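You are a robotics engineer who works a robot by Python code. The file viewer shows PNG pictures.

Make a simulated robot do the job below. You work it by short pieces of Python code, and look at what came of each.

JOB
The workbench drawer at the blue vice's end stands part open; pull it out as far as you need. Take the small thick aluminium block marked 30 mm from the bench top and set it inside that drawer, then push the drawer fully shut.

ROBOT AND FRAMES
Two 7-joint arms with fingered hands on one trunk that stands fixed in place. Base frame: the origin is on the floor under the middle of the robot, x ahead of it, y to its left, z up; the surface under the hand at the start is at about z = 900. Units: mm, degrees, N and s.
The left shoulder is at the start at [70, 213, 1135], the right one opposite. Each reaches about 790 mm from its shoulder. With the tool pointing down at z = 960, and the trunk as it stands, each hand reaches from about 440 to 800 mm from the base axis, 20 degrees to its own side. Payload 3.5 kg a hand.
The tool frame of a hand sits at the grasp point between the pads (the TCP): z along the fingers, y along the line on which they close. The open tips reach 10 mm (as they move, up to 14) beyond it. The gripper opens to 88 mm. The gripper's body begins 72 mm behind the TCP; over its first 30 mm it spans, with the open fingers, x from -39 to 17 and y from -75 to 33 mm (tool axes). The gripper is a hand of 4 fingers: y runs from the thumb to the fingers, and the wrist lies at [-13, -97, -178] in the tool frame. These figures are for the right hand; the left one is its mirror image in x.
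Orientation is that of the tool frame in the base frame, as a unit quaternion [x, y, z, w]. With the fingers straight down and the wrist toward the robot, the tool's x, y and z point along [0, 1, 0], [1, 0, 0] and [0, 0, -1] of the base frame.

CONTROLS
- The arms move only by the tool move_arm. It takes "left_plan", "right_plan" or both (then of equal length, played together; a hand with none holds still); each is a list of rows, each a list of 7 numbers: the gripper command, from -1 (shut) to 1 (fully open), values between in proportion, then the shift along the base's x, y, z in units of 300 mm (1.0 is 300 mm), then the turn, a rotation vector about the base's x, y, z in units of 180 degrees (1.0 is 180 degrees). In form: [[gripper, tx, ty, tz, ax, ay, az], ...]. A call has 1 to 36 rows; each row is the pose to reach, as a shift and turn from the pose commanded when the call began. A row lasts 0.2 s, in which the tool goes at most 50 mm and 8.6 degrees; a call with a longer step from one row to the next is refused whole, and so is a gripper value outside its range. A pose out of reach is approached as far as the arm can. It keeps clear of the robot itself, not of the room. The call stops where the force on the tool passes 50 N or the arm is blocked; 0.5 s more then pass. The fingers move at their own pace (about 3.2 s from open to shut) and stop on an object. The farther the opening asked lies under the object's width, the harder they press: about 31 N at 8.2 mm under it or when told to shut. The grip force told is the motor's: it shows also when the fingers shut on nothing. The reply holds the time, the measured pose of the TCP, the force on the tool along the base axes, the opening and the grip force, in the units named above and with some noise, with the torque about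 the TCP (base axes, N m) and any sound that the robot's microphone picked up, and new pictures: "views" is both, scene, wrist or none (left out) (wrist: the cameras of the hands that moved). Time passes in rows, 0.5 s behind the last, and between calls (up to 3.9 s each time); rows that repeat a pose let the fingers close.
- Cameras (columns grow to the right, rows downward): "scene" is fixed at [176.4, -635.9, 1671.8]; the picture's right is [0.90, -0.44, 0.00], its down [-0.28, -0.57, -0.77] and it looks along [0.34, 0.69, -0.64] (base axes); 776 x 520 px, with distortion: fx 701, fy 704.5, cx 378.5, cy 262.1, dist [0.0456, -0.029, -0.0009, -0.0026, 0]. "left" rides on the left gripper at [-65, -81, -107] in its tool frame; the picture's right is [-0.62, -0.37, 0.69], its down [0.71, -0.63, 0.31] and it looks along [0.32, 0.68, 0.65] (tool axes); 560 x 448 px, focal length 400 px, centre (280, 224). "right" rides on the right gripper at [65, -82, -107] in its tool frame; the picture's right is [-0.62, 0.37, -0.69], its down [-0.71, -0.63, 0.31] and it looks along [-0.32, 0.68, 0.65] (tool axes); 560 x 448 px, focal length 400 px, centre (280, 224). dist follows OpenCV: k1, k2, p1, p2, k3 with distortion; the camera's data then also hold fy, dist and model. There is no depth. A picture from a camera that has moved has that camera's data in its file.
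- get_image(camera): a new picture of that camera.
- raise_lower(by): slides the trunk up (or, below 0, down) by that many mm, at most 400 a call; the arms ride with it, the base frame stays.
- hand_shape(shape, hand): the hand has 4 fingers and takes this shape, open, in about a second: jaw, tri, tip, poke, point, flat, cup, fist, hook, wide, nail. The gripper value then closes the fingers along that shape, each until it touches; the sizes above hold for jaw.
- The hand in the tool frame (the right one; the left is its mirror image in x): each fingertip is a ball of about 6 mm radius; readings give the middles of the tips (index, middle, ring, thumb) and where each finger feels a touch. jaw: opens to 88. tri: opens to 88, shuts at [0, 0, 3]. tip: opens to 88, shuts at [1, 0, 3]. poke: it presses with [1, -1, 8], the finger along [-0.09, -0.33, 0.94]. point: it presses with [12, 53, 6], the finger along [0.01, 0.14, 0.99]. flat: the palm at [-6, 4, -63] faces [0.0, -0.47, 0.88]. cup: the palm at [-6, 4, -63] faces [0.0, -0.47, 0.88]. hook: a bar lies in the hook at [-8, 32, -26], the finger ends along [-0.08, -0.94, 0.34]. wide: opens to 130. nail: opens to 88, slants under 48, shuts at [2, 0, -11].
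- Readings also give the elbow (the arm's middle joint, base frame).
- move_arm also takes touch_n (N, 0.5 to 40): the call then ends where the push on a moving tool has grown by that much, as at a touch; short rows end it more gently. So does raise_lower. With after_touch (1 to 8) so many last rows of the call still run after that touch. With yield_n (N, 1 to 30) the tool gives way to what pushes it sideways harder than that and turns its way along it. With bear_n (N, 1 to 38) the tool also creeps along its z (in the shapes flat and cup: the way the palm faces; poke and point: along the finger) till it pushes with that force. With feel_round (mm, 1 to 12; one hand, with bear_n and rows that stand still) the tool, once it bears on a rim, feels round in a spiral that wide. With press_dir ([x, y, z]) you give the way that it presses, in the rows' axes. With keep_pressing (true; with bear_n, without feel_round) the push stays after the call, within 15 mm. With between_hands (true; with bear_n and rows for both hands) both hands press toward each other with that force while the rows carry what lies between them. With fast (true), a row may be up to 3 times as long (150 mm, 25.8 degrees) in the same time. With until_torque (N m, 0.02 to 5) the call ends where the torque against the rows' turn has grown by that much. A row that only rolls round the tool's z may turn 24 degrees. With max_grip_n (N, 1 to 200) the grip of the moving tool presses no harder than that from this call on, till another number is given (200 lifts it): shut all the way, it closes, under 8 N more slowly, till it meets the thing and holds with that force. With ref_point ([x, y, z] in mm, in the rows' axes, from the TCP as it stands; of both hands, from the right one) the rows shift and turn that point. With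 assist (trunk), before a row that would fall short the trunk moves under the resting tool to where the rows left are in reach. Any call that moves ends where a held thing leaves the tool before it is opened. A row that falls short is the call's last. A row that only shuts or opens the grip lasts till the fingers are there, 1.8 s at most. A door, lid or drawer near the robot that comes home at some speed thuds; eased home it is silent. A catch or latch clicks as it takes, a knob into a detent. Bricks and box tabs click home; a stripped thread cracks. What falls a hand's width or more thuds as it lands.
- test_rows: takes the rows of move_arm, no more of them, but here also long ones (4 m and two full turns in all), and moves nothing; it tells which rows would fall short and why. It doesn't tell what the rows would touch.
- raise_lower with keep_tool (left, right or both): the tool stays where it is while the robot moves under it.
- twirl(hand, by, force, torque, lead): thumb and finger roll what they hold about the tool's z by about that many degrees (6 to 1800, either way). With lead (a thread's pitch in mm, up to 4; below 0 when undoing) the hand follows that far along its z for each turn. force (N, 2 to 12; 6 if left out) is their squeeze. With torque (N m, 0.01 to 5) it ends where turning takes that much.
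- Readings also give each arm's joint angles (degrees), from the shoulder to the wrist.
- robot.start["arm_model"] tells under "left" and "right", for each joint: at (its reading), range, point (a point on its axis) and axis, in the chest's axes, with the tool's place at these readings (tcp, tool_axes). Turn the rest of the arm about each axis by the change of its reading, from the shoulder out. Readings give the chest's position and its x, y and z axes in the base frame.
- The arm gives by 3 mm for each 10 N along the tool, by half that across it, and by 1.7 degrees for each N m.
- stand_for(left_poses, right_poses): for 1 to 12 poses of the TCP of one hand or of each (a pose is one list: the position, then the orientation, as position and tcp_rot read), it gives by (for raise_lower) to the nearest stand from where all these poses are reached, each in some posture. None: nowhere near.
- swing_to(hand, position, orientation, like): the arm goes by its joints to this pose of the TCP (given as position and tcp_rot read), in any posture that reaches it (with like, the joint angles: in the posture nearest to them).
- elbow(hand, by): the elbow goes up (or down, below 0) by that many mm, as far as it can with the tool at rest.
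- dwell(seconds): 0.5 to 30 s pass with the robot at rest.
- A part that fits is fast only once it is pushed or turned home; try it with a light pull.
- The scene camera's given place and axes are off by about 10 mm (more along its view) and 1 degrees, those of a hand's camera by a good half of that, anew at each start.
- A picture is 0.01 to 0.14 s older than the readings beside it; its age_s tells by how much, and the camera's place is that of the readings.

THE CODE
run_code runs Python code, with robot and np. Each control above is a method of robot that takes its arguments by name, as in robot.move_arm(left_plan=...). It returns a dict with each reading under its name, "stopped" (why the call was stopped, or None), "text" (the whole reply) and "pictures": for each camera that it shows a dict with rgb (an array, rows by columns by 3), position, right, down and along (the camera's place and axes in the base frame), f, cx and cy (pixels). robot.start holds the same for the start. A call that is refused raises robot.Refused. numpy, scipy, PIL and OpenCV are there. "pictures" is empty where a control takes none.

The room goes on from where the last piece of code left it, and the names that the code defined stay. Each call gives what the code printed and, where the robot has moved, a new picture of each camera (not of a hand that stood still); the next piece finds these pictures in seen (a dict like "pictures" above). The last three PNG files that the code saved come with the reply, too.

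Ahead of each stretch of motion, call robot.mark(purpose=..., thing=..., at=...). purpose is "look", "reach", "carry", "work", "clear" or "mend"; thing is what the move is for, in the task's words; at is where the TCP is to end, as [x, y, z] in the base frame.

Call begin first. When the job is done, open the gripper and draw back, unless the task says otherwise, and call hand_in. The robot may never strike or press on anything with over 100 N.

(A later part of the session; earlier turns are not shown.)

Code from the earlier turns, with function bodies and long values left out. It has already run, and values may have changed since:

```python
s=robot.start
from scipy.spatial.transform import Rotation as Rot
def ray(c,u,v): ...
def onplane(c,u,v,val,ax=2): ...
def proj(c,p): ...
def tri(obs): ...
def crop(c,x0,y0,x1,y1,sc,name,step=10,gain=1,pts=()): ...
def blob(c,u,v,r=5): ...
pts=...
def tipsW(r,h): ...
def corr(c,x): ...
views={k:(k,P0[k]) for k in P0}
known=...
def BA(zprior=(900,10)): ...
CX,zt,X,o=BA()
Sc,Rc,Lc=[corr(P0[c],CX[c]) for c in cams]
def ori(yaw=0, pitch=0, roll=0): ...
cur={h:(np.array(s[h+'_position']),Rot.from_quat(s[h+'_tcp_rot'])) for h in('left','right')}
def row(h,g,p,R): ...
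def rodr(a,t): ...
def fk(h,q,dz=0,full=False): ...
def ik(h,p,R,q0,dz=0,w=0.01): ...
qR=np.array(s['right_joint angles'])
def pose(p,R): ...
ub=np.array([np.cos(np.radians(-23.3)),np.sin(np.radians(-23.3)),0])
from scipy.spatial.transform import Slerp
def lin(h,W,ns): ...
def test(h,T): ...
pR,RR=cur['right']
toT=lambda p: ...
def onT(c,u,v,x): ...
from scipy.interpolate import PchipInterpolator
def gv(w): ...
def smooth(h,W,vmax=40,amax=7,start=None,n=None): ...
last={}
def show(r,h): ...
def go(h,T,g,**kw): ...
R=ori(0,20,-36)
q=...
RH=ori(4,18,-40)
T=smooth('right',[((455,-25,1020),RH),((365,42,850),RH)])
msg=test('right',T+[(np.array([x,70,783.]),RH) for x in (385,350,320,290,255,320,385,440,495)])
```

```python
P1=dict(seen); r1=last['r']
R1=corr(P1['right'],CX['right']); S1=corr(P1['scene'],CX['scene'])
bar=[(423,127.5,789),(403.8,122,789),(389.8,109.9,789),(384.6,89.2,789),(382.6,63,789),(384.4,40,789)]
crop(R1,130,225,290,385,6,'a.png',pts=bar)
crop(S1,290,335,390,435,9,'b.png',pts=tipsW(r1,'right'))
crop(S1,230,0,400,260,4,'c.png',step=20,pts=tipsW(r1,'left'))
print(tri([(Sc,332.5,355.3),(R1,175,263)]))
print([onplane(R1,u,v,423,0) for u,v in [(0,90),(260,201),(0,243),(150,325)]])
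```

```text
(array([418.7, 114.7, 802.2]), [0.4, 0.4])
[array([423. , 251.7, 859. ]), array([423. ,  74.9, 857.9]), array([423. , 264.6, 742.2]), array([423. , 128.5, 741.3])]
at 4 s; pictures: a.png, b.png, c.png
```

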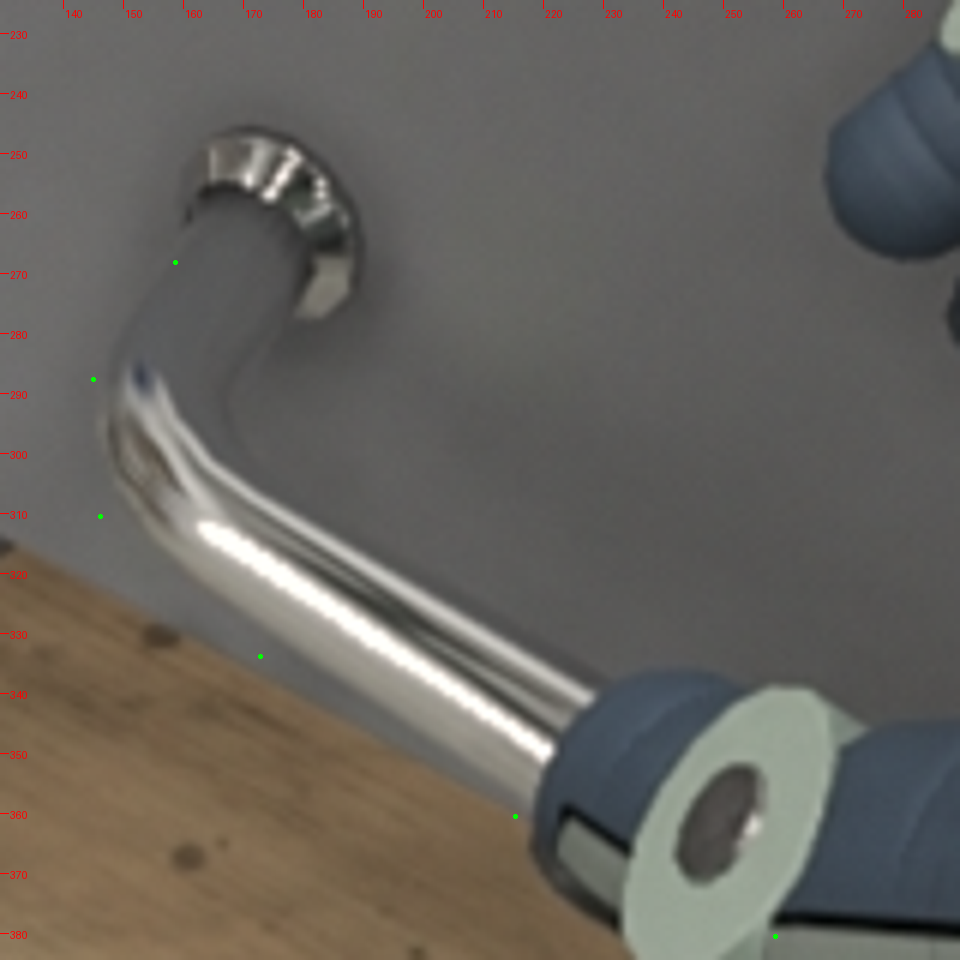

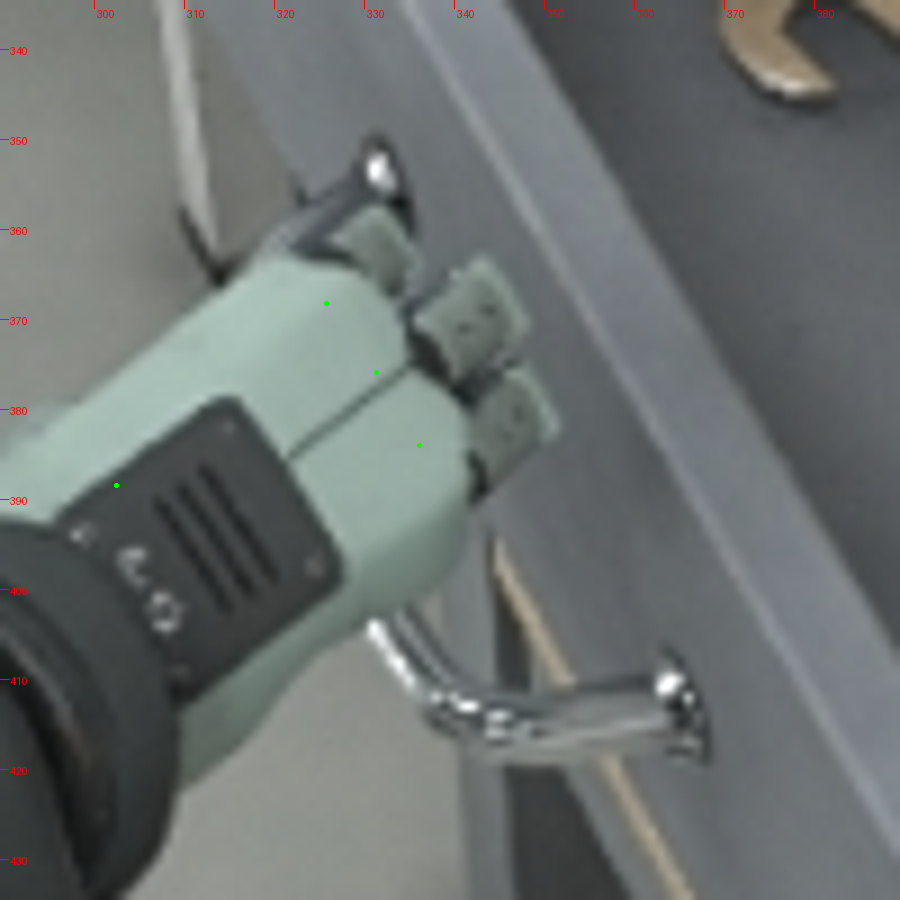

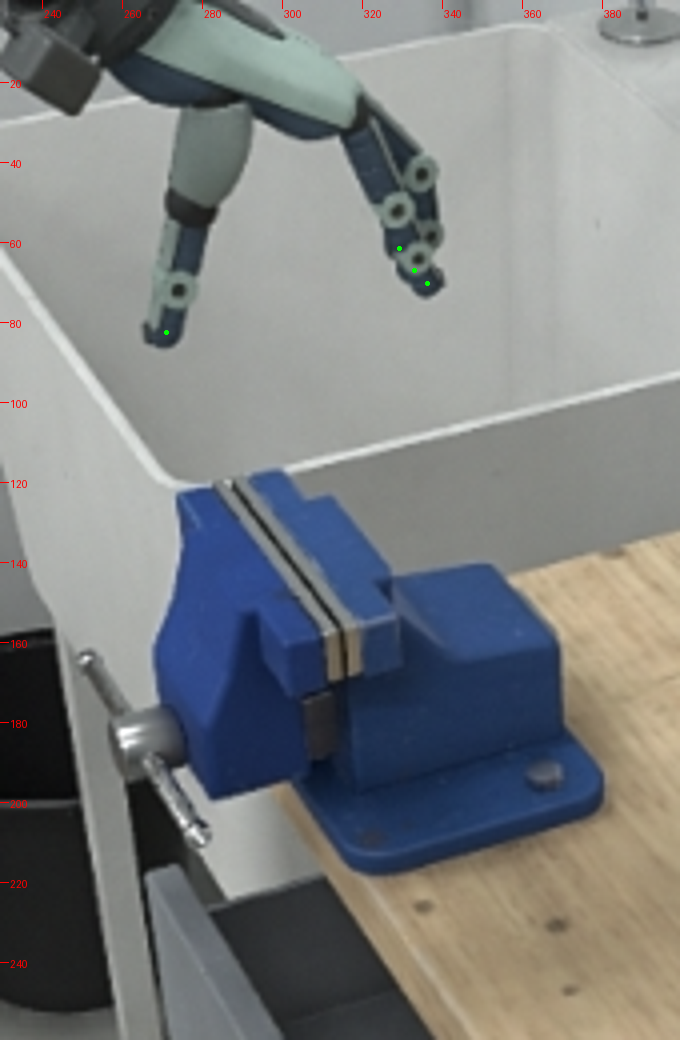

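```python
for z in (796,799,802):
    print(z,[onplane(Sc,u,v,z) for u,v in [(317.8,369),(319.5,379),(324.5,391),(331,401),(338,412),(347,416),(365.5,412.7)]])
    print('   ',[onplane(R1,u,v,z) for u,v in [(156,297),(163,310),(190,328.5),(220,348)]])
print([onplane(R1,u,v,420,0) for u,v in [(0,90),(260,201),(0,243),(150,325)]],[onplane(Sc,u,v,420,0) for u,v in [(332,330),(442,519),(306,325),(413,519)]])
print('spanner',tri([(Sc,341,272.5),(R1,178,148)]),tri([(Sc,378,344),(R1,330,183)]))
print('flange',tri([(Sc,457,274),(R1,392,45)]))
```

```text
796 [array([388.1, 104. , 796. ]), array([382.8,  83.5, 796. ]), array([381. ,  57.5, 796. ]), array([382.7,  34.9, 796. ]), array([384.3,  10.9, 796. ]), array([393.7,  -2. , 796. ]), array([421.4,  -9. , 796. ])]
    [array([394.6, 108.3, 796. ]), array([389. ,  99.5, 796. ]), array([386.5,  81.4, 796. ]), array([384.5,  62.9, 796. ])]
799 [array([387.3, 101.5, 799. ]), array([382.1,  81. , 799. ]), array([380.2,  55.2, 799. ]), array([381.9,  32.7, 799. ]), array([383.6,   8.7, 799. ]), array([392.9,  -4.2, 799. ]), array([420.5, -11.1, 799. ])]
    [array([391.7, 106.4, 799. ]), array([386.2,  97.8, 799. ]), array([383.8,  80.1, 799. ]), array([381.8,  62. , 799. ])]
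802 [array([386.6,  99. , 802. ]), array([381.4,  78.6, 802. ]), array([379.5,  52.8, 802. ]), array([381.2,  30.4, 802. ]), array([382.8,   6.5, 802. ]), array([392.1,  -6.3, 802. ]), array([419.6, -13.3, 802. ])]
    [array([388.8, 104.5, 802. ]), array([383.4,  96.1, 802. ]), array([381.1,  78.8, 802. ]), array([379.1,  61. , 802. ])]
[array([420. , 247.6, 860.5]), array([420. ,  73.9, 859.4]), array([420. , 260.2, 745.7]), array([420. , 126.5, 744.8])] [array([420. , 109.3, 866.5]), array([ 420. , -243.2,  864.2]), array([420. , 253.7, 744.8]), array([ 420. , -169.2,  745.7])]
spanner (array([484.7, 190. , 860. ]), [31.2, 31.2]) (array([473.7,  53.4, 861.7]), [0.5, 0.5])
flange (array([617.6,  65.8, 938.5]), [0.6, 0.6])
at 4 s; pictures: none, as the robot has not moved
```

```python
pH=np.array([383,63,792.])
robot.mark(purpose='reach',thing='drawer handle',at=pH.tolist())
T=smooth('right',[(pH,RH)],vmax=18)
n=len(T)
r=go('right',T+[T[-1]],[gv(32)]*n+[-1],max_grip_n=22)
print(r['text'])
```

```text
err [-0.5 -0.5 -2. ] [-0.3  0.4 -0.1]
stopped None t 8.3
  position [382.5, 62.5, 790.0]
  wrist_force [1.0, 0.5, -4.5]
  wrist_torque [-0.02, 0.05, -0.05]
  grip_width 1.4
  finger_force 22.1
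  fingertips [[4.1, 11.9, 3.0], [-6.5, -0.4, 2.2], [-23.0, 1.4, -0.1], [0.8, -1.9, 0.9]]
  joint angles [60.5, 24.6, 50.3, 117.6, -58.6, 49.6, -93.9]
  elbow [299.4, -318.2, 985.1]
  chest [4.7, 0.2, 1135.9]
  * right_touch [[5.6, 10.3, 0.6], [-2.9, 11.7, -8.4], None, [1.0, 0.1, -3.3]]
  * right joints allow a turn about the tool's z of [100.0, -180.0]
clock: 8.3
left_position: [478.0, 292.9, 1202.7]
left_tcp_rot: [0.707, 0.707, -0.001, -0.001]
left_wrist_force: [0.9, -0.6, 0.3]
left_wrist_torque: [0.0, 0.01, 0.01]
left_grip_width: 87.6
left_finger_force: 0.0
left_shape: jaw
left_fingertips: [[-5.0, 49.3, 1.9], [8.4, 49.9, 2.6], [22.8, 50.0, -0.4], [0.1, -50.3, 0.9]]
left_joint angles: [168.6, 42.6, 42.4, 99.0, 68.9, -26.3, -41.3]
left_elbow: [136.6, 396.5, 1358.2]
right_position: [382.5, 62.5, 790.0]
right_tcp_rot: [0.596, 0.715, 0.334, -0.147]
right_wrist_force: [1.0, 0.5, -4.5]
right_wrist_torque: [-0.02, 0.05, -0.05]
right_grip_width: 1.4
right_finger_force: 22.1
right_shape: jaw
right_fingertips: [[4.1, 11.9, 3.0], [-6.5, -0.4, 2.2], [-23.0, 1.4, -0.1], [0.8, -1.9, 0.9]]
right_touch: [[5.6, 10.3, 0.6], [-2.9, 11.7, -8.4], -, [1.0, 0.1, -3.3]]
right_joint angles: [60.5, 24.6, 50.3, 117.6, -58.6, 49.6, -93.9]
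right_elbow: [299.4, -318.2, 985.1]
right joints allow a turn about the tool's z of: [100.0, -180.0]
trunk travel left (down, up): [-698.0, 142.0]
chest position: [4.7, 0.2, 1135.9]
chest axes: [[1.0, 0.0, -0.0037], [0.0, 1.0, -0.001], [0.0037, 0.001, 1.0]]
at 8 s; pictures: scene, right
```

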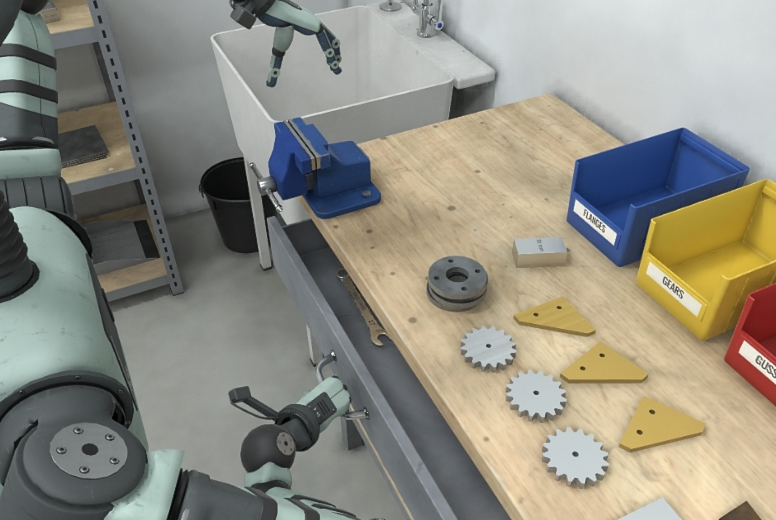

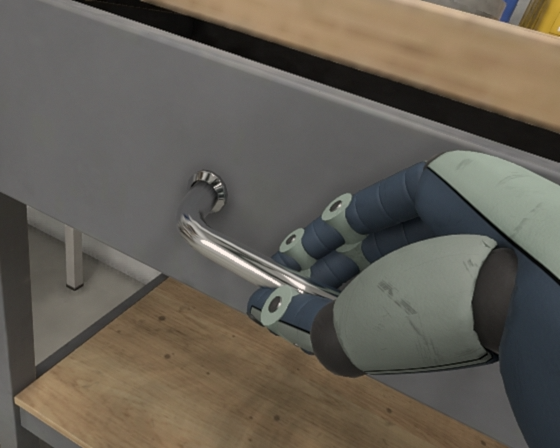

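```python
def spheres(h,p,R,w=60):
    a=w/2+6; k=(a-6)/44
    Sp=[]
    for x,xm in ((5,8),(-9,-10),(-23,-28)):
        Sp+=[(x,a,2,7),(x,17+33*k,-14,9),((x+xm)/2,26+22*k,-35,10),(xm,21,-66,12)]
    Sp+=[(0,-a,1,7),(0,-14-31*k,-18,9),(0,-26-12*k,-47,12),(0,-35,-75,17),(-24,-8,-88,17),(0,-8,-88,17),(-13,-53,-120,40),(-13,-97,-178,43),(69,-90,-115,25)]
    Sp=np.array(Sp,float)
    if h=='left': Sp[:,0]*=-1
    return p+R.apply(Sp[:,:3]),Sp[:,3]
def clr(C,rad,lo,hi):
    d=np.linalg.norm(np.maximum(0,np.maximum(np.array(lo)-C,C-np.array(hi))),axis=1)-rad; return round(float(d.min())),int(d.argmin())
for pull in (100,120):
  for yaw in (-10,-20,-30,-40):
    for x in (410,425,440):
        C,rad=spheres('left',np.array([x,0,770.]),ori(yaw,0,45))
        C2,rad2=spheres('left',np.array([x,0,860.]),ori(yaw,0,45))
        print(pull,yaw,x,'front',clr(C,rad,[420-pull,-330,745],[440-pull,440,862]),'bench',clr(C2,rad2,[497,-900,860],[1100,420,900]))
```

```text
100 -10 410 front (-18, 19) bench (29, 10)
100 -10 425 front (-15, 19) bench (14, 10)
100 -10 440 front (-6, 19) bench (-1, 10)
100 -20 410 front (-8, 19) bench (24, 10)
100 -20 425 front (4, 19) bench (9, 10)
100 -20 440 front (17, 19) bench (-6, 10)
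100 -30 410 front (14, 20) bench (20, 10)
100 -30 425 front (20, 20) bench (5, 10)
100 -30 440 front (29, 20) bench (-10, 10)
100 -40 410 front (19, 20) bench (16, 11)
100 -40 425 front (28, 20) bench (1, 11)
100 -40 440 front (39, 20) bench (-12, 11)
120 -10 410 front (-13, 19) bench (29, 10)
120 -10 425 front (-2, 19) bench (14, 10)
120 -10 440 front (11, 19) bench (-1, 10)
120 -20 410 front (8, 19) bench (24, 10)
120 -20 425 front (22, 19) bench (9, 10)
120 -20 440 front (35, 20) bench (-6, 10)
120 -30 410 front (22, 20) bench (20, 10)
120 -30 425 front (33, 20) bench (5, 10)
120 -30 440 front (45, 20) bench (-10, 10)
120 -40 410 front (32, 20) bench (16, 11)
120 -40 425 front (44, 20) bench (1, 11)
120 -40 440 front (56, 20) bench (-12, 11)
at 8 s; pictures: none, as the robot has not moved
```

```python
pO=pH+[-122,0,0]
T=smooth('right',[(pO,RH)],vmax=14)
msg=test('right',T);print(len(T),msg)
if msg.startswith('every'):
    robot.mark(purpose='work',thing='drawer',at=pO.tolist())
    r=go('right',T,-1)
```

```text
11 every row is in reach
err [ 1.1 -0.1 -1.4] [-0.4  0.4 -0.6]
stopped None t 11.0
  position [262.1, 62.9, 790.6]
  wrist_force [4.0, 0.5, -7.0]
  wrist_torque [0.01, 0.07, -0.1]
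  grip_width 0.6
  finger_force 22.2
  fingertips [[4.4, 11.8, 3.1], [-9.3, -3.4, 0.2], [-23.0, 1.4, -0.1], [1.3, -1.3, 1.4]]
  joint angles [19.2, 26.6, 68.8, 128.7, -74.8, 34.3, -143.6]
  elbow [150.0, -320.2, 871.1]
  chest [3.4, 1.5, 1135.9]
  * right_touch [[7.1, 10.2, 2.5], [-6.2, 8.7, -10.1], None, [0.5, 0.9, -3.6]]
  * right joints allow a turn about the tool's z of [20.0, -170.0]
at 11 s; pictures: scene, right
```

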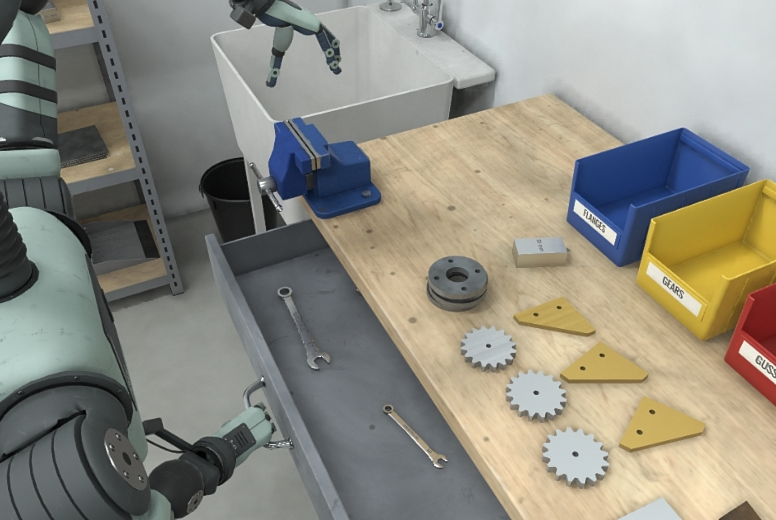

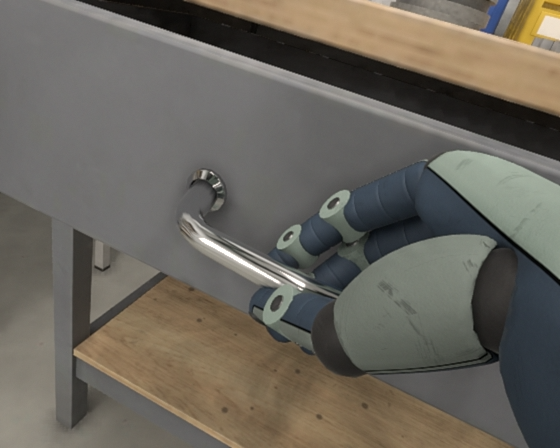

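```python
P2=dict(seen); S2=corr(P2['scene'],CX['scene']); R2c=corr(P2['right'],CX['right'])
crop(S2,190,210,510,520,3,'a.png',step=20,gain=1.3)
crop(S2,265,275,345,380,9,'b.png',gain=1.3)
for z in (745,750,755,760):
    print(z,onplane(S2,285,291.5,z)-onplane(Sc,341.3,272.3,z))
print('sp1',[onplane(S2,u,v,755) for u,v in [(285,291.5),(311,369),(330,363)]])
print('sp2',[onplane(S2,u,v,755) for u,v in [(388,409),(383,408),(440,463)]], 'sp3',onplane(S2,357,291,755))
print('front inner',[onplane(S2,u,v,860) for u,v in [(215,234),(341,519)]], 'foot',onplane(S2,291,443,801))
print('leg',tri([(Sc,347.5,450),(R2c,66,429)]))
```

```text
745 [-118.8   -2.1    0. ]
750 [-118.1   -2.1    0. ]
755 [-117.5   -2.1   -0. ]
760 [-116.8   -2.1   -0. ]
sp1 [array([413.1, 344.9, 755. ]), array([387.9, 143.4, 755. ]), array([421.8, 141.3, 755. ])]
sp2 [array([468.4,  10.4, 755. ]), array([462.1,  15.7, 755. ]), array([ 494.7, -112.7,  755. ])] sp3 [536.3 284.2 755. ]
front inner [array([321.8, 439.4, 860. ]), array([ 309.4, -186.2,  860. ])] foot [300.3 -13.  801. ]
leg (array([557.4, 473.8, -19.2]), [1.5, 1.5])
at 11 s; pictures: a.png, b.png
```

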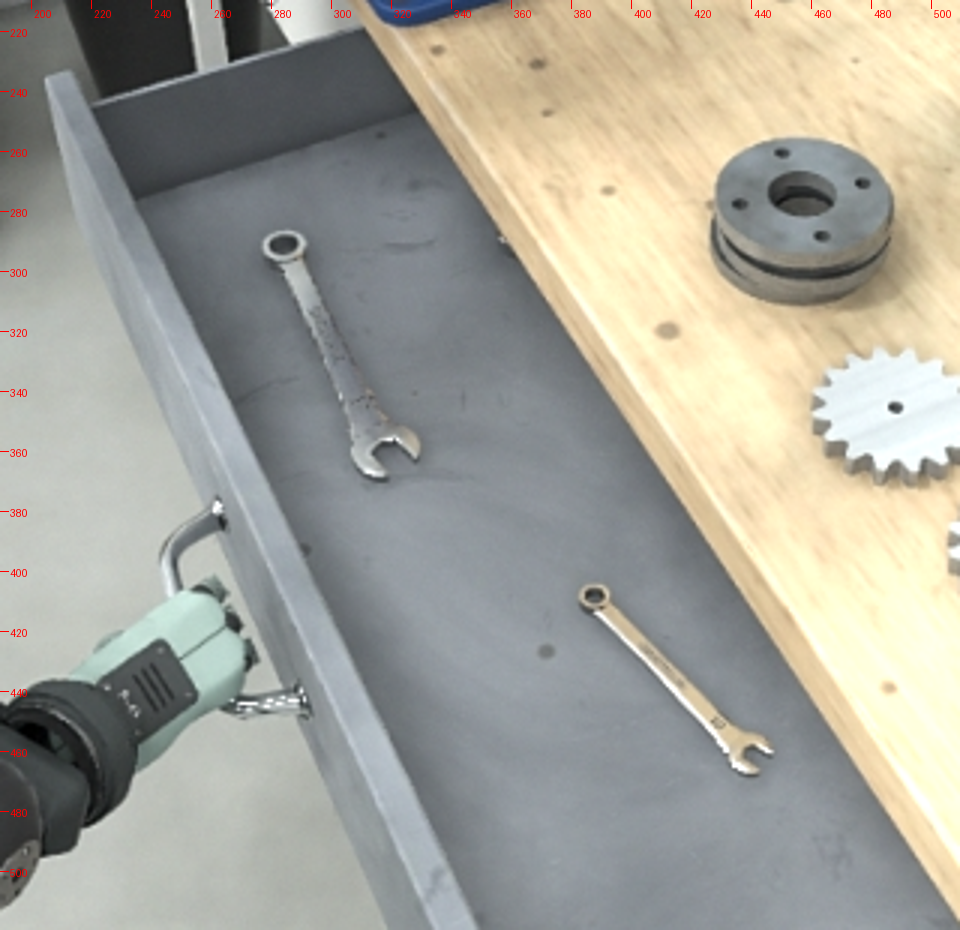

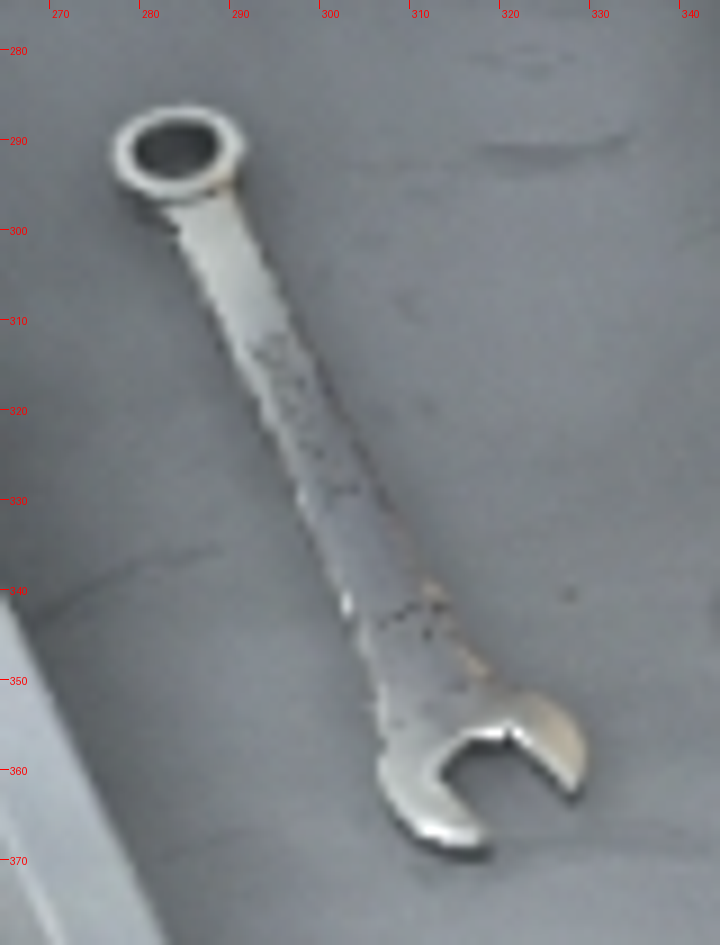

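```python
RB=ori(66.7,0,45); pB=np.array([780.5,75.8,919.])-3*ub
RP=ori(-32,0,45); pP=np.array([405,60,770.])
T=smooth('left',[((690,135,1040),ori(55,0,40)),(pB+[-25,8,55],RB)])
T2=T+[(pB,RB)]+smooth('left',[(pB+[-25,8,70],RB),((420,60,975),RP),(pP,RP)],start=(pB,RB),n=16)
print(len(T),test('left',T2))
robot.mark(purpose='reach',thing='aluminium block marked 30 mm',at=pB.tolist())
r=robot.hand_shape(shape='tri',hand='left'); show(r,'left')
```

```text
15 every row is in reach
stopped None t 11.9
  position [478.0, 292.9, 1202.5]
  wrist_force [-0.6, 0.3, 0.0]
  wrist_torque [0.02, -0.03, -0.02]
  grip_width 86.4
  finger_force 0.0
  fingertips [[-6.8, 48.6, 2.4], [6.5, 49.7, 3.3], [21.3, -6.3, -42.0], [0.1, -50.3, 0.9]]
  joint angles [168.5, 42.6, 42.4, 98.8, 68.9, -26.4, -41.3]
  elbow [139.0, 396.4, 1357.6]
  chest [3.8, 1.5, 1135.8]
  * right_touch [[8.5, 10.0, 2.0], [-4.0, 7.5, -8.7], None, [0.5, -1.1, -4.7]]
at 12 s; pictures: scene
```

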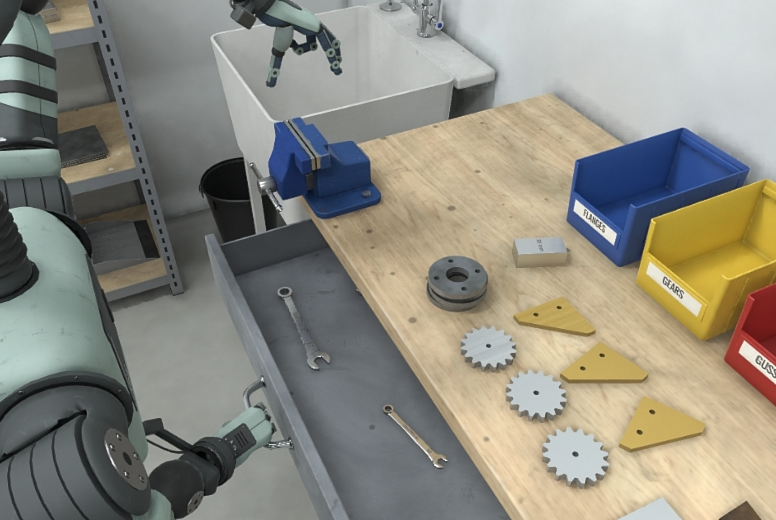

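```python
S3=corr(seen['scene'],CX['scene']); rl=r
crop(S3,260,10,350,95,10,'a.png',pts=tipsW(r,'left'),gain=1.3)
g=robot.get_image(camera='left'); L3=corr(g['pictures']['left'],CX['left'])
crop(L3,60,120,300,300,4,'b.png',pts=tipsW(r,'left'),step=20,gain=1.3)
```

```text
at 12 s; pictures: a.png, b.png
```

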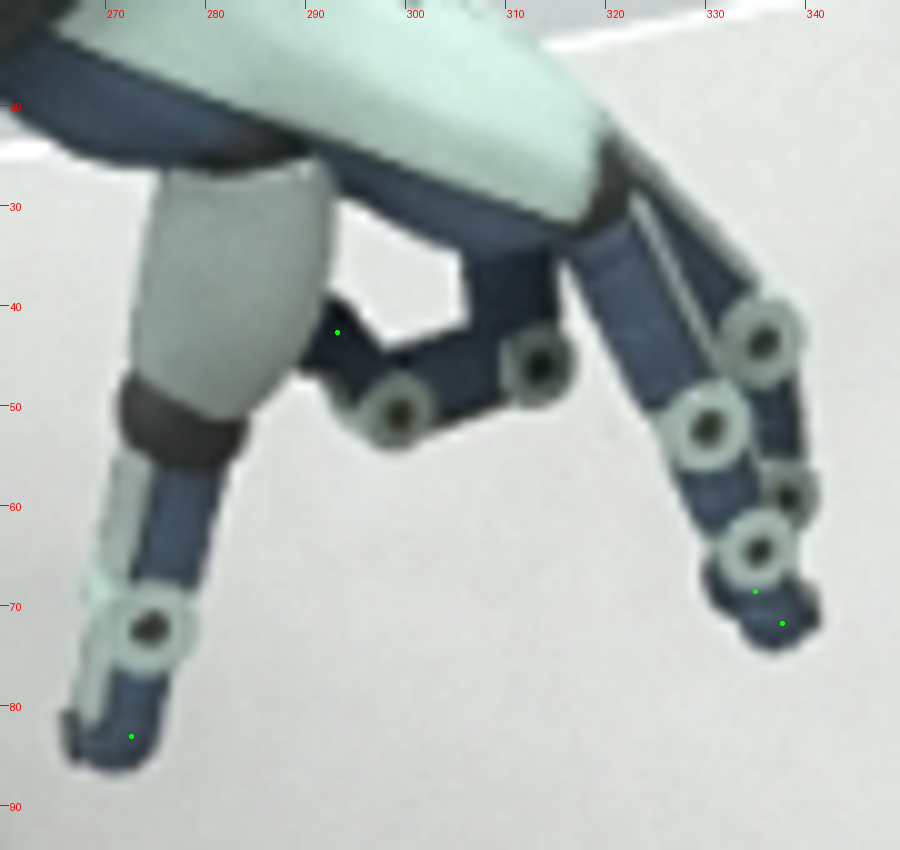

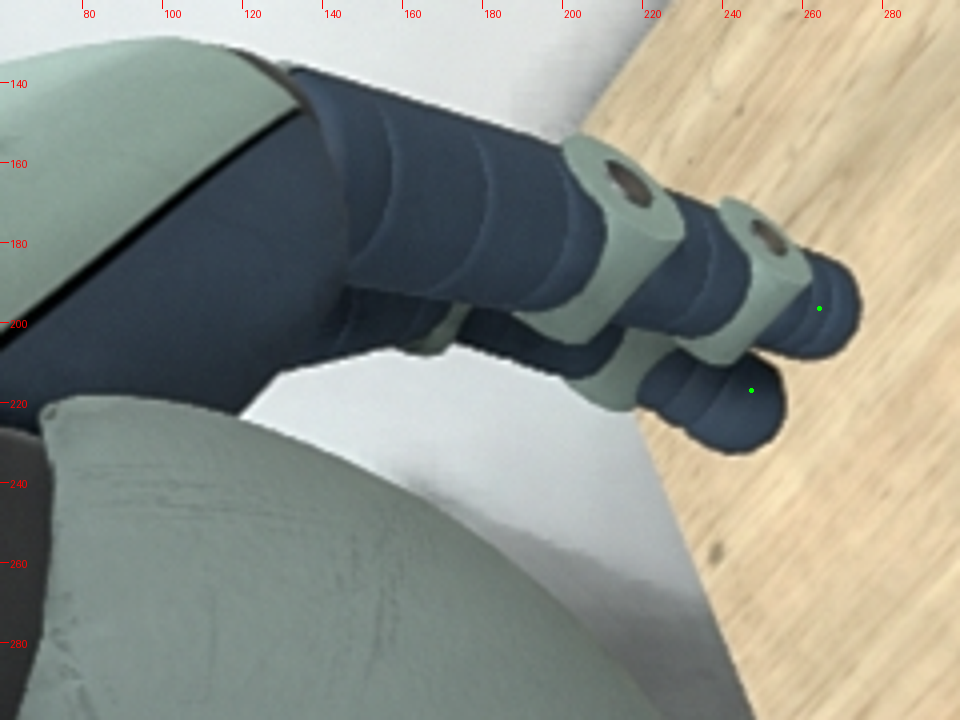

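```python
pB=np.array([780.5,75.8,918.])-16*ub
T=smooth('left',[((680,140,1040),ori(55,0,40)),(pB-18*ub+[0,0,45],RB)])
T2=T+[(pB,RB)]+smooth('left',[(pB+[-25,8,70],RB),((420,60,975),RP),(pP,RP)],start=(pB,RB),n=16)
msg=test('left',T2);print(len(T),msg)
if msg.startswith('every'):
    robot.mark(purpose='reach',thing='aluminium block marked 30 mm',at=pB.tolist())
    r=go('left',T,gv(68)); print(r['right_position'],r['right_wrist_force'])
```

```text
15 every row is in reach
err [-1.9 -1.1  1.3] [ 0.2  0.  -0.1]
stopped None t 16.1
  position [747.4, 88.1, 964.3]
  wrist_force [0.2, 0.7, 0.2]
  wrist_torque [-0.01, 0.0, 0.02]
  grip_width 67.4
  finger_force 0.0
  fingertips [[-7.2, 40.1, 2.9], [7.2, 40.0, 3.3], [21.4, -6.1, -46.2], [0.7, -40.8, 2.7]]
  joint angles [104.1, -6.0, 49.2, 46.0, 57.1, 16.3, 49.4]
  elbow [356.1, 160.6, 1184.9]
  chest [4.8, -0.0, 1133.9]
  * right_touch [[8.2, 9.1, 1.9], [-3.3, 6.9, -9.3], None, [2.1, -0.9, -4.3]]
  * left joints allow a turn about the tool's z of [130.0, -10.0]
[260.8, 61.2, 789.4] [3.2, 1.4, -9.7]
at 16 s; pictures: scene, left
```

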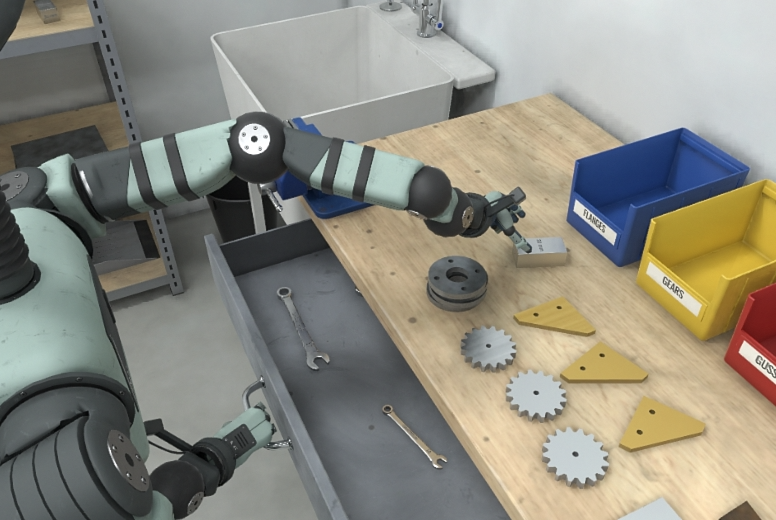

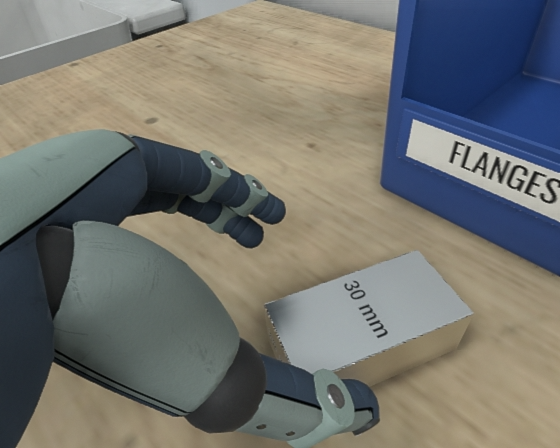

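```python
P4=dict(seen); L4=corr(P4['left'],CX['left'])
crop(L4,240,230,500,420,4,'a.png',pts=[X[k] for k in 'ABCD']+[X['C']-[0,0,30]],step=20)
print([onplane(L4,u,v,929.3) for u,v in [(265,305),(472,313),(418.5,251)]],X['A'],X['C'],X['D'])
views['L4']=('left',P4['left'])
pts['A']['L4']=(265,305);pts['C']['L4']=(472,313);pts['D']['L4']=(418.5,251)
t3=tipsW(rl,'left'); known+=[('scene',t3[3],(271,82.5),1.5),('scene',t3[0],(337,70.5),1.5)]
CX2,zt2,X2,o=BA()
print(CX2,zt2,o.cost,[X2[k] for k in 'ABCD'],sum(X2[k] for k in 'ABCD')/4)
```

```text
[array([749.4, 109.5, 929.3]), array([806.4,  42.2, 929.3]), array([822.1,  77.2, 929.3])] [752.1 109.5 929.2] [808.9  42.4 929.3] [824.6  78.1 929.3]
{'scene': array([-7. , -2.5, 15.4, -1.2, -1.5,  0.5]), 'right': array([-1.8,  0.3,  2.1, -0. , -0.1, -0.4]), 'left': array([-0.2,  3. ,  5.1, -0.2, -0.3, -0.1])} 901.3145556403226 8.64232652779698 [array([749.3, 108.1, 931.2]), array([733.6,  72.1, 931.2]), array([805.7,  41.6, 931.2]), array([821.3,  76.4, 931.3])] [777.5  74.6 931.2]
at 16 s; pictures: a.png
```

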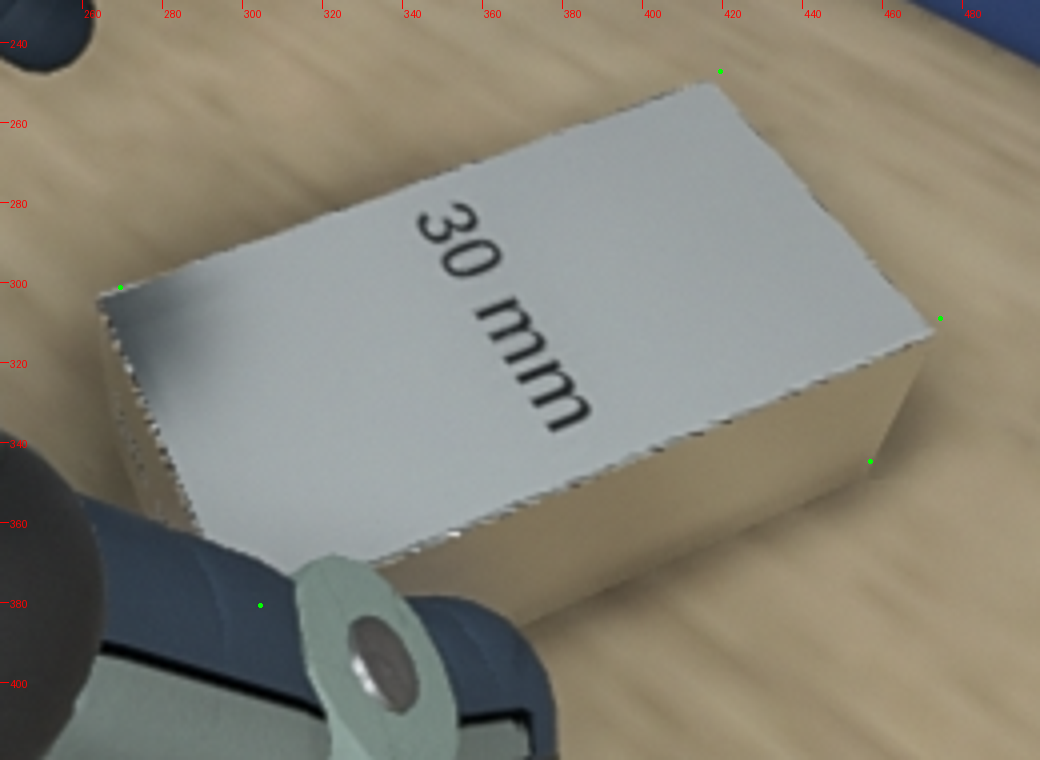

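```python
pB=np.array([765.3,82,917.5])
T=smooth('left',[(pB,RB)],vmax=16)
robot.mark(purpose='reach',thing='aluminium block marked 30 mm',at=pB.tolist())
r=go('left',T+[T[-1]],[gv(68)]*len(T)+[-1],max_grip_n=25); print(r['right_position'],r['right_wrist_force'])
```

```text
err [-1.4 -0.7  0.6] [ 0.3 -0.2 -0.2]
stopped None t 20.4
  position [763.9, 81.3, 918.1]
  wrist_force [0.4, -1.3, 1.7]
  wrist_torque [0.05, -0.02, -0.01]
  grip_width 30.8
  finger_force 25.2
  fingertips [[-6.4, 23.2, 3.8], [8.5, 23.3, 2.9], [21.2, -4.9, -53.9], [0.0, -22.6, 2.1]]
  joint angles [93.6, -12.7, 45.1, 27.6, 51.8, 12.6, 43.9]
  elbow [351.2, 126.7, 1132.4]
  chest [4.7, 0.2, 1133.9]
  * left_touch [[-7.4, 21.6, 3.1], [8.3, 19.9, 3.8], None, [0.1, -20.1, 1.9]]
  * right_touch [[1.4, 10.1, -2.2], [-3.8, 8.4, -8.3], None, [0.5, -2.5, -1.5]]
  * left joints allow a turn about the tool's z of [130.0, 0.0]
[263.5, 62.7, 790.6] [1.9, 2.8, -6.9]
at 20 s; pictures: scene, left
```

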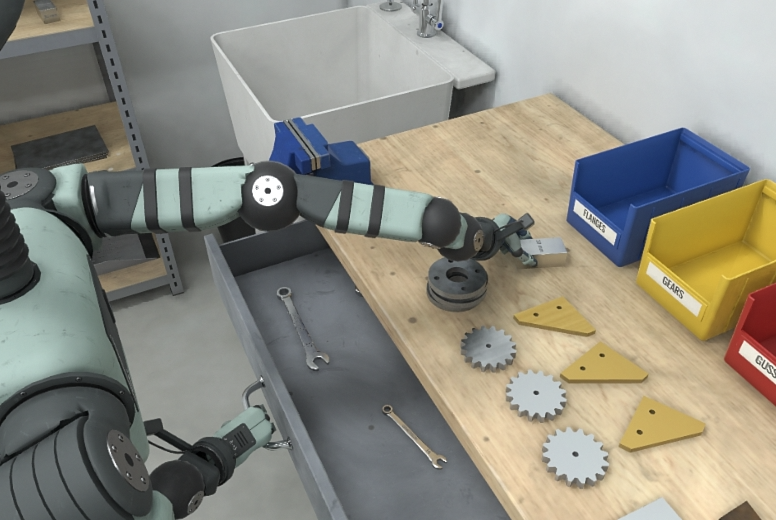

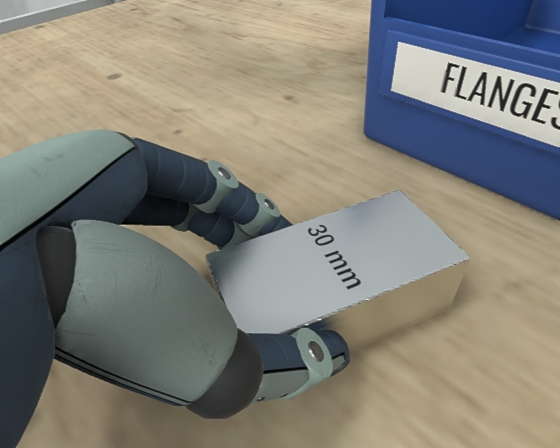

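```python
P5=dict(seen); r5=r
hub=onplane(Sc,266,184,405,1); print('hub',hub,onplane(Sc,280,208,hub[0],0))
pP=np.array([404,10,770.])
W=[(pB+[-12,4,55],RB),((690,85,1000),ori(52,0,45)),((470,25,985),ori(-22,0,45)),((408,11,925),RP),((404,10,805),RP)]
T=smooth('left',W,vmax=36,amax=7)
print(len(T),test('left',T+[(pP-[0,0,10],RP)]))
for p,R in T:
    C,rad=spheres('left',p,R,40)
    B=p+(R*RB.inv()).apply(np.array([X2[k] for k in 'ABCD'])-[0,0,30]-pB)
    C=np.r_[C,B];rad=np.r_[rad,0,0,0,0]
    print(p,'front',clr(C,rad,[299,-330,745],[320,440,862]),'bench',clr(C,rad,[496,-900,860],[1100,490,901]),'flange',clr(C,rad,[570,20,900],[675,125,940]),'vice',clr(C,rad,[410,325,900],[620,490,1030]))
```

```text
hub [422.7 405.  960.8] [422.7 332.3 956.1]
23 every row is in reach
[764.8  83.  929. ] front (294, 19) bench (3, 8) flange (20, 16) vice (205, 11)
[761.2  84.9 951.6] front (304, 19) bench (26, 8) flange (39, 11) vice (202, 11)
[747.1  86.  979.2] front (309, 19) bench (54, 8) flange (46, 22) vice (194, 11)
[717.2  85.6 994.4] front (297, 19) bench (69, 8) flange (39, 22) vice (181, 11)
[ 687.    84.9 1000. ] front (281, 19) bench (74, 8) flange (39, 8) vice (172, 11)
[663.6  83.2 999.9] front (269, 19) bench (74, 8) flange (35, 8) vice (168, 11)
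[642.   80.  999.6] front (259, 19) bench (74, 8) flange (35, 8) vice (168, 11)
[621.7  75.6 999.1] front (251, 19) bench (73, 8) flange (34, 8) vice (160, 19)
[602.5  70.2 998.3] front (245, 19) bench (73, 8) flange (34, 8) vice (148, 19)
[584.   64.1 997.3] front (241, 18) bench (72, 8) flange (33, 8) vice (139, 19)
[565.8  57.4 996. ] front (234, 18) bench (70, 8) flange (31, 8) vice (131, 19)
[547.6  50.5 994.4] front (227, 18) bench (69, 8) flange (30, 8) vice (125, 19)
[529.   43.5 992.5] front (217, 12) bench (67, 8) flange (31, 8) vice (120, 19)
[509.7  36.6 990.3] front (196, 23) bench (65, 8) flange (39, 8) vice (116, 19)
[489.3  30.2 987.7] front (173, 23) bench (62, 8) flange (50, 9) vice (114, 19)
[466.3  24.1 984.2] front (150, 23) bench (58, 8) flange (64, 10) vice (113, 19)
[437.3  17.5 966.9] front (116, 23) bench (49, 8) flange (78, 10) vice (110, 19)
[414.4  12.4 941.7] front (81, 23) bench (44, 9) flange (93, 10) vice (107, 19)
[406.8  10.7 908.6] front (51, 23) bench (29, 10) flange (98, 11) vice (106, 19)
[405.1  10.3 874.1] front (39, 23) bench (26, 11) flange (100, 11) vice (107, 19)
[404.3  10.1 839.6] front (38, 23) bench (27, 11) flange (106, 11) vice (107, 19)
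[404.   10.  816.5] front (38, 23) bench (30, 11) flange (114, 11) vice (107, 19)
[404.  10. 805.] front (38, 23) bench (36, 11) flange (120, 7) vice (107, 19)
at 20 s; pictures: scene
```

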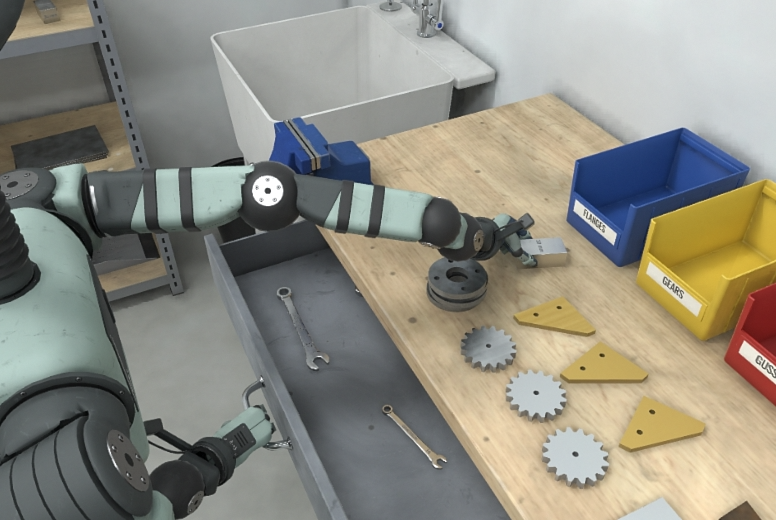

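```python
W[-1]=((405,10,820),RP)
T=smooth('left',W,vmax=36,amax=7)
robot.mark(purpose='carry',thing='aluminium block marked 30 mm',at=[405,10,770])
r=go('left',T,-1); print(r['right_position'],r['right_wrist_force'])
```

```text
err [-1.  -0.7  1.1] [0.  0.2 0.1]
stopped None t 25.8
  position [404.0, 9.3, 821.1]
  wrist_force [-0.4, -0.4, -3.0]
  wrist_torque [0.02, -0.04, -0.03]
  grip_width 30.0
  finger_force 24.7
  fingertips [[-5.9, 24.6, 2.9], [8.5, 23.3, 2.9], [20.6, -4.5, -54.3], [-0.5, -23.8, 2.6]]
  joint angles [96.2, 37.4, 40.4, 111.7, -9.9, 0.0, -44.1]
  elbow [317.2, 376.6, 1140.4]
  chest [3.0, 0.8, 1135.3]
  * left_touch [[-7.5, 20.6, 3.1], [8.7, 20.2, 2.9], None, [0.1, -20.6, 1.9]]
  * right_touch [[4.8, 7.7, -0.7], [-10.0, 6.6, -13.4], None, [-1.1, -2.4, -4.5]]
  * left joints allow a turn about the tool's z of [190.0, -260.0]
[260.3, 61.5, 788.5] [-0.6, -1.6, -13.5]
at 26 s; pictures: scene, left
```

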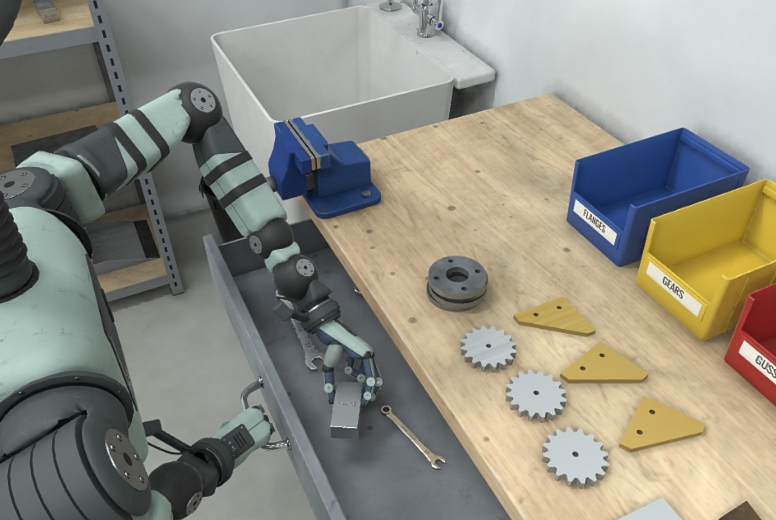

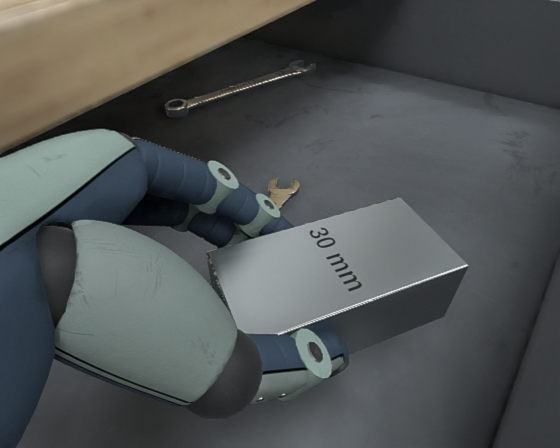

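```python
P6=dict(seen); S6=corr(P6['scene'],CX2['scene']); L6=corr(P6['left'],CX2['left'])
print(tri([(S6,436,460),(L6,284,188)]))
robot.mark(purpose='carry',thing='aluminium block marked 30 mm',at=[405,10,770])
T=[(np.array([405,10,z]),RP) for z in np.r_[np.arange(815,784,-5),np.arange(782,752,-3)]]
r=go('left',T,-1,touch_n=4); print(r['right_position'],r['right_wrist_force'])
```

```text
(array([ 493.5, -101.7,  751.9]), [0.2, 0.2])
err [-0.9 -3.1  9.7] [-0.2  0.1  0.2]
stopped stopped in row 16 (left hand): the force on the tool changed by as much as was asked; the commanded pose now lies on the row's line, as far along as the tool got t 29.6
  position [404.1, 6.9, 764.7]
  wrist_force [-0.2, 0.2, -0.4]
  wrist_torque [0.01, -0.02, 0.0]
  grip_width 29.9
  finger_force 24.7
  fingertips [[-5.9, 24.6, 2.9], [8.5, 23.3, 2.9], [20.6, -4.5, -54.3], [-1.2, -22.4, 2.7]]
  joint angles [86.9, 33.6, 39.4, 103.2, -15.5, -1.2, -47.7]
  elbow [323.0, 360.8, 1099.5]
  chest [2.8, 0.4, 1135.2]
  * left_touch [[-7.2, 19.9, 3.1], [8.2, 20.0, 3.5], None, [-0.3, -19.9, 2.6]]
  * right_touch [[4.7, 8.1, -2.5], [-7.0, 6.8, -12.9], None, [-1.8, -1.0, -5.4]]
  * left joints allow a turn about the tool's z of [200.0, -280.0]
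  * stopped in row 16 (left hand) the force on the tool changed by as much as was asked; the commanded pose now lies on the row's line, as far along as the tool got
[260.2, 62.8, 788.7] [-0.8, -3.3, -6.4]
at 30 s; pictures: scene, left
```

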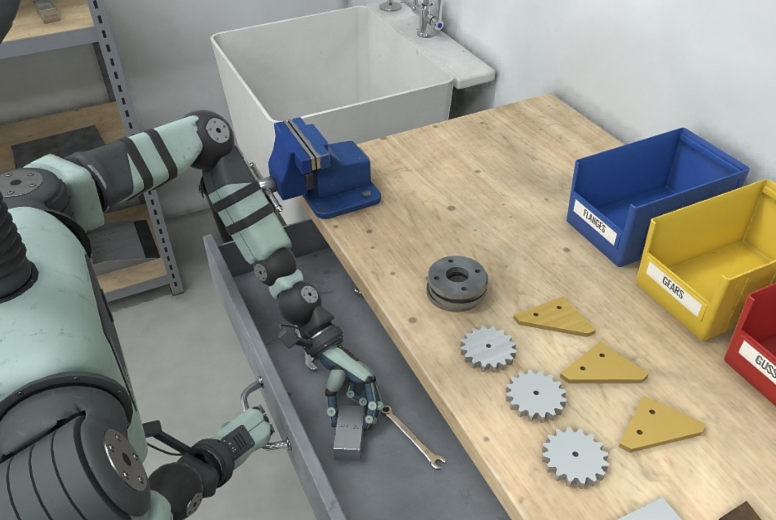

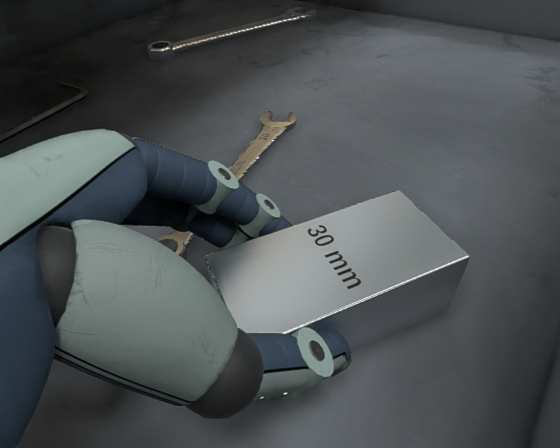

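```python
p0=cur['left'][0].copy(); Rl=cur['left'][1]
pC=np.array([430,110,1070.])
T=[(p0,Rl)]+smooth('left',[(p0+[0,4,60],Rl),((404,25,935),Rl),(pC,ori(-25,0,35))],vmax=40)
msg=test('left',T);print(len(T),msg)
if msg.startswith('every'):
    robot.mark(purpose='clear',thing='aluminium block marked 30 mm',at=pC.tolist())
    r=go('left',T,gv(58)); print(r['right_position'],r['right_wrist_force'])
```

```text
12 every row is in reach
err [1.8 2.6 0.3] [-0.2  0.  -0.3]
stopped None t 34.2
  position [431.8, 112.6, 1070.3]
  wrist_force [0.5, 0.3, -0.7]
  wrist_torque [-0.02, 0.0, 0.01]
  grip_width 60.2
  finger_force 0.0
  fingertips [[-7.5, 34.7, 3.9], [8.2, 34.9, 4.5], [21.0, -6.0, -46.2], [-0.5, -35.8, 2.9]]
  joint angles [150.1, 55.5, 39.0, 123.1, 22.0, -21.3, -23.5]
  elbow [179.4, 445.7, 1282.9]
  chest [2.3, 0.6, 1134.9]
  * right_touch [[3.7, 8.1, -1.9], [-9.1, 6.5, -14.6], None, [-0.5, -0.9, -5.5]]
  * left joints allow a turn about the tool's z of [220.0, -140.0]
[260.1, 63.1, 788.6] [-1.8, -2.8, -6.3]
at 34 s; pictures: scene, left
```

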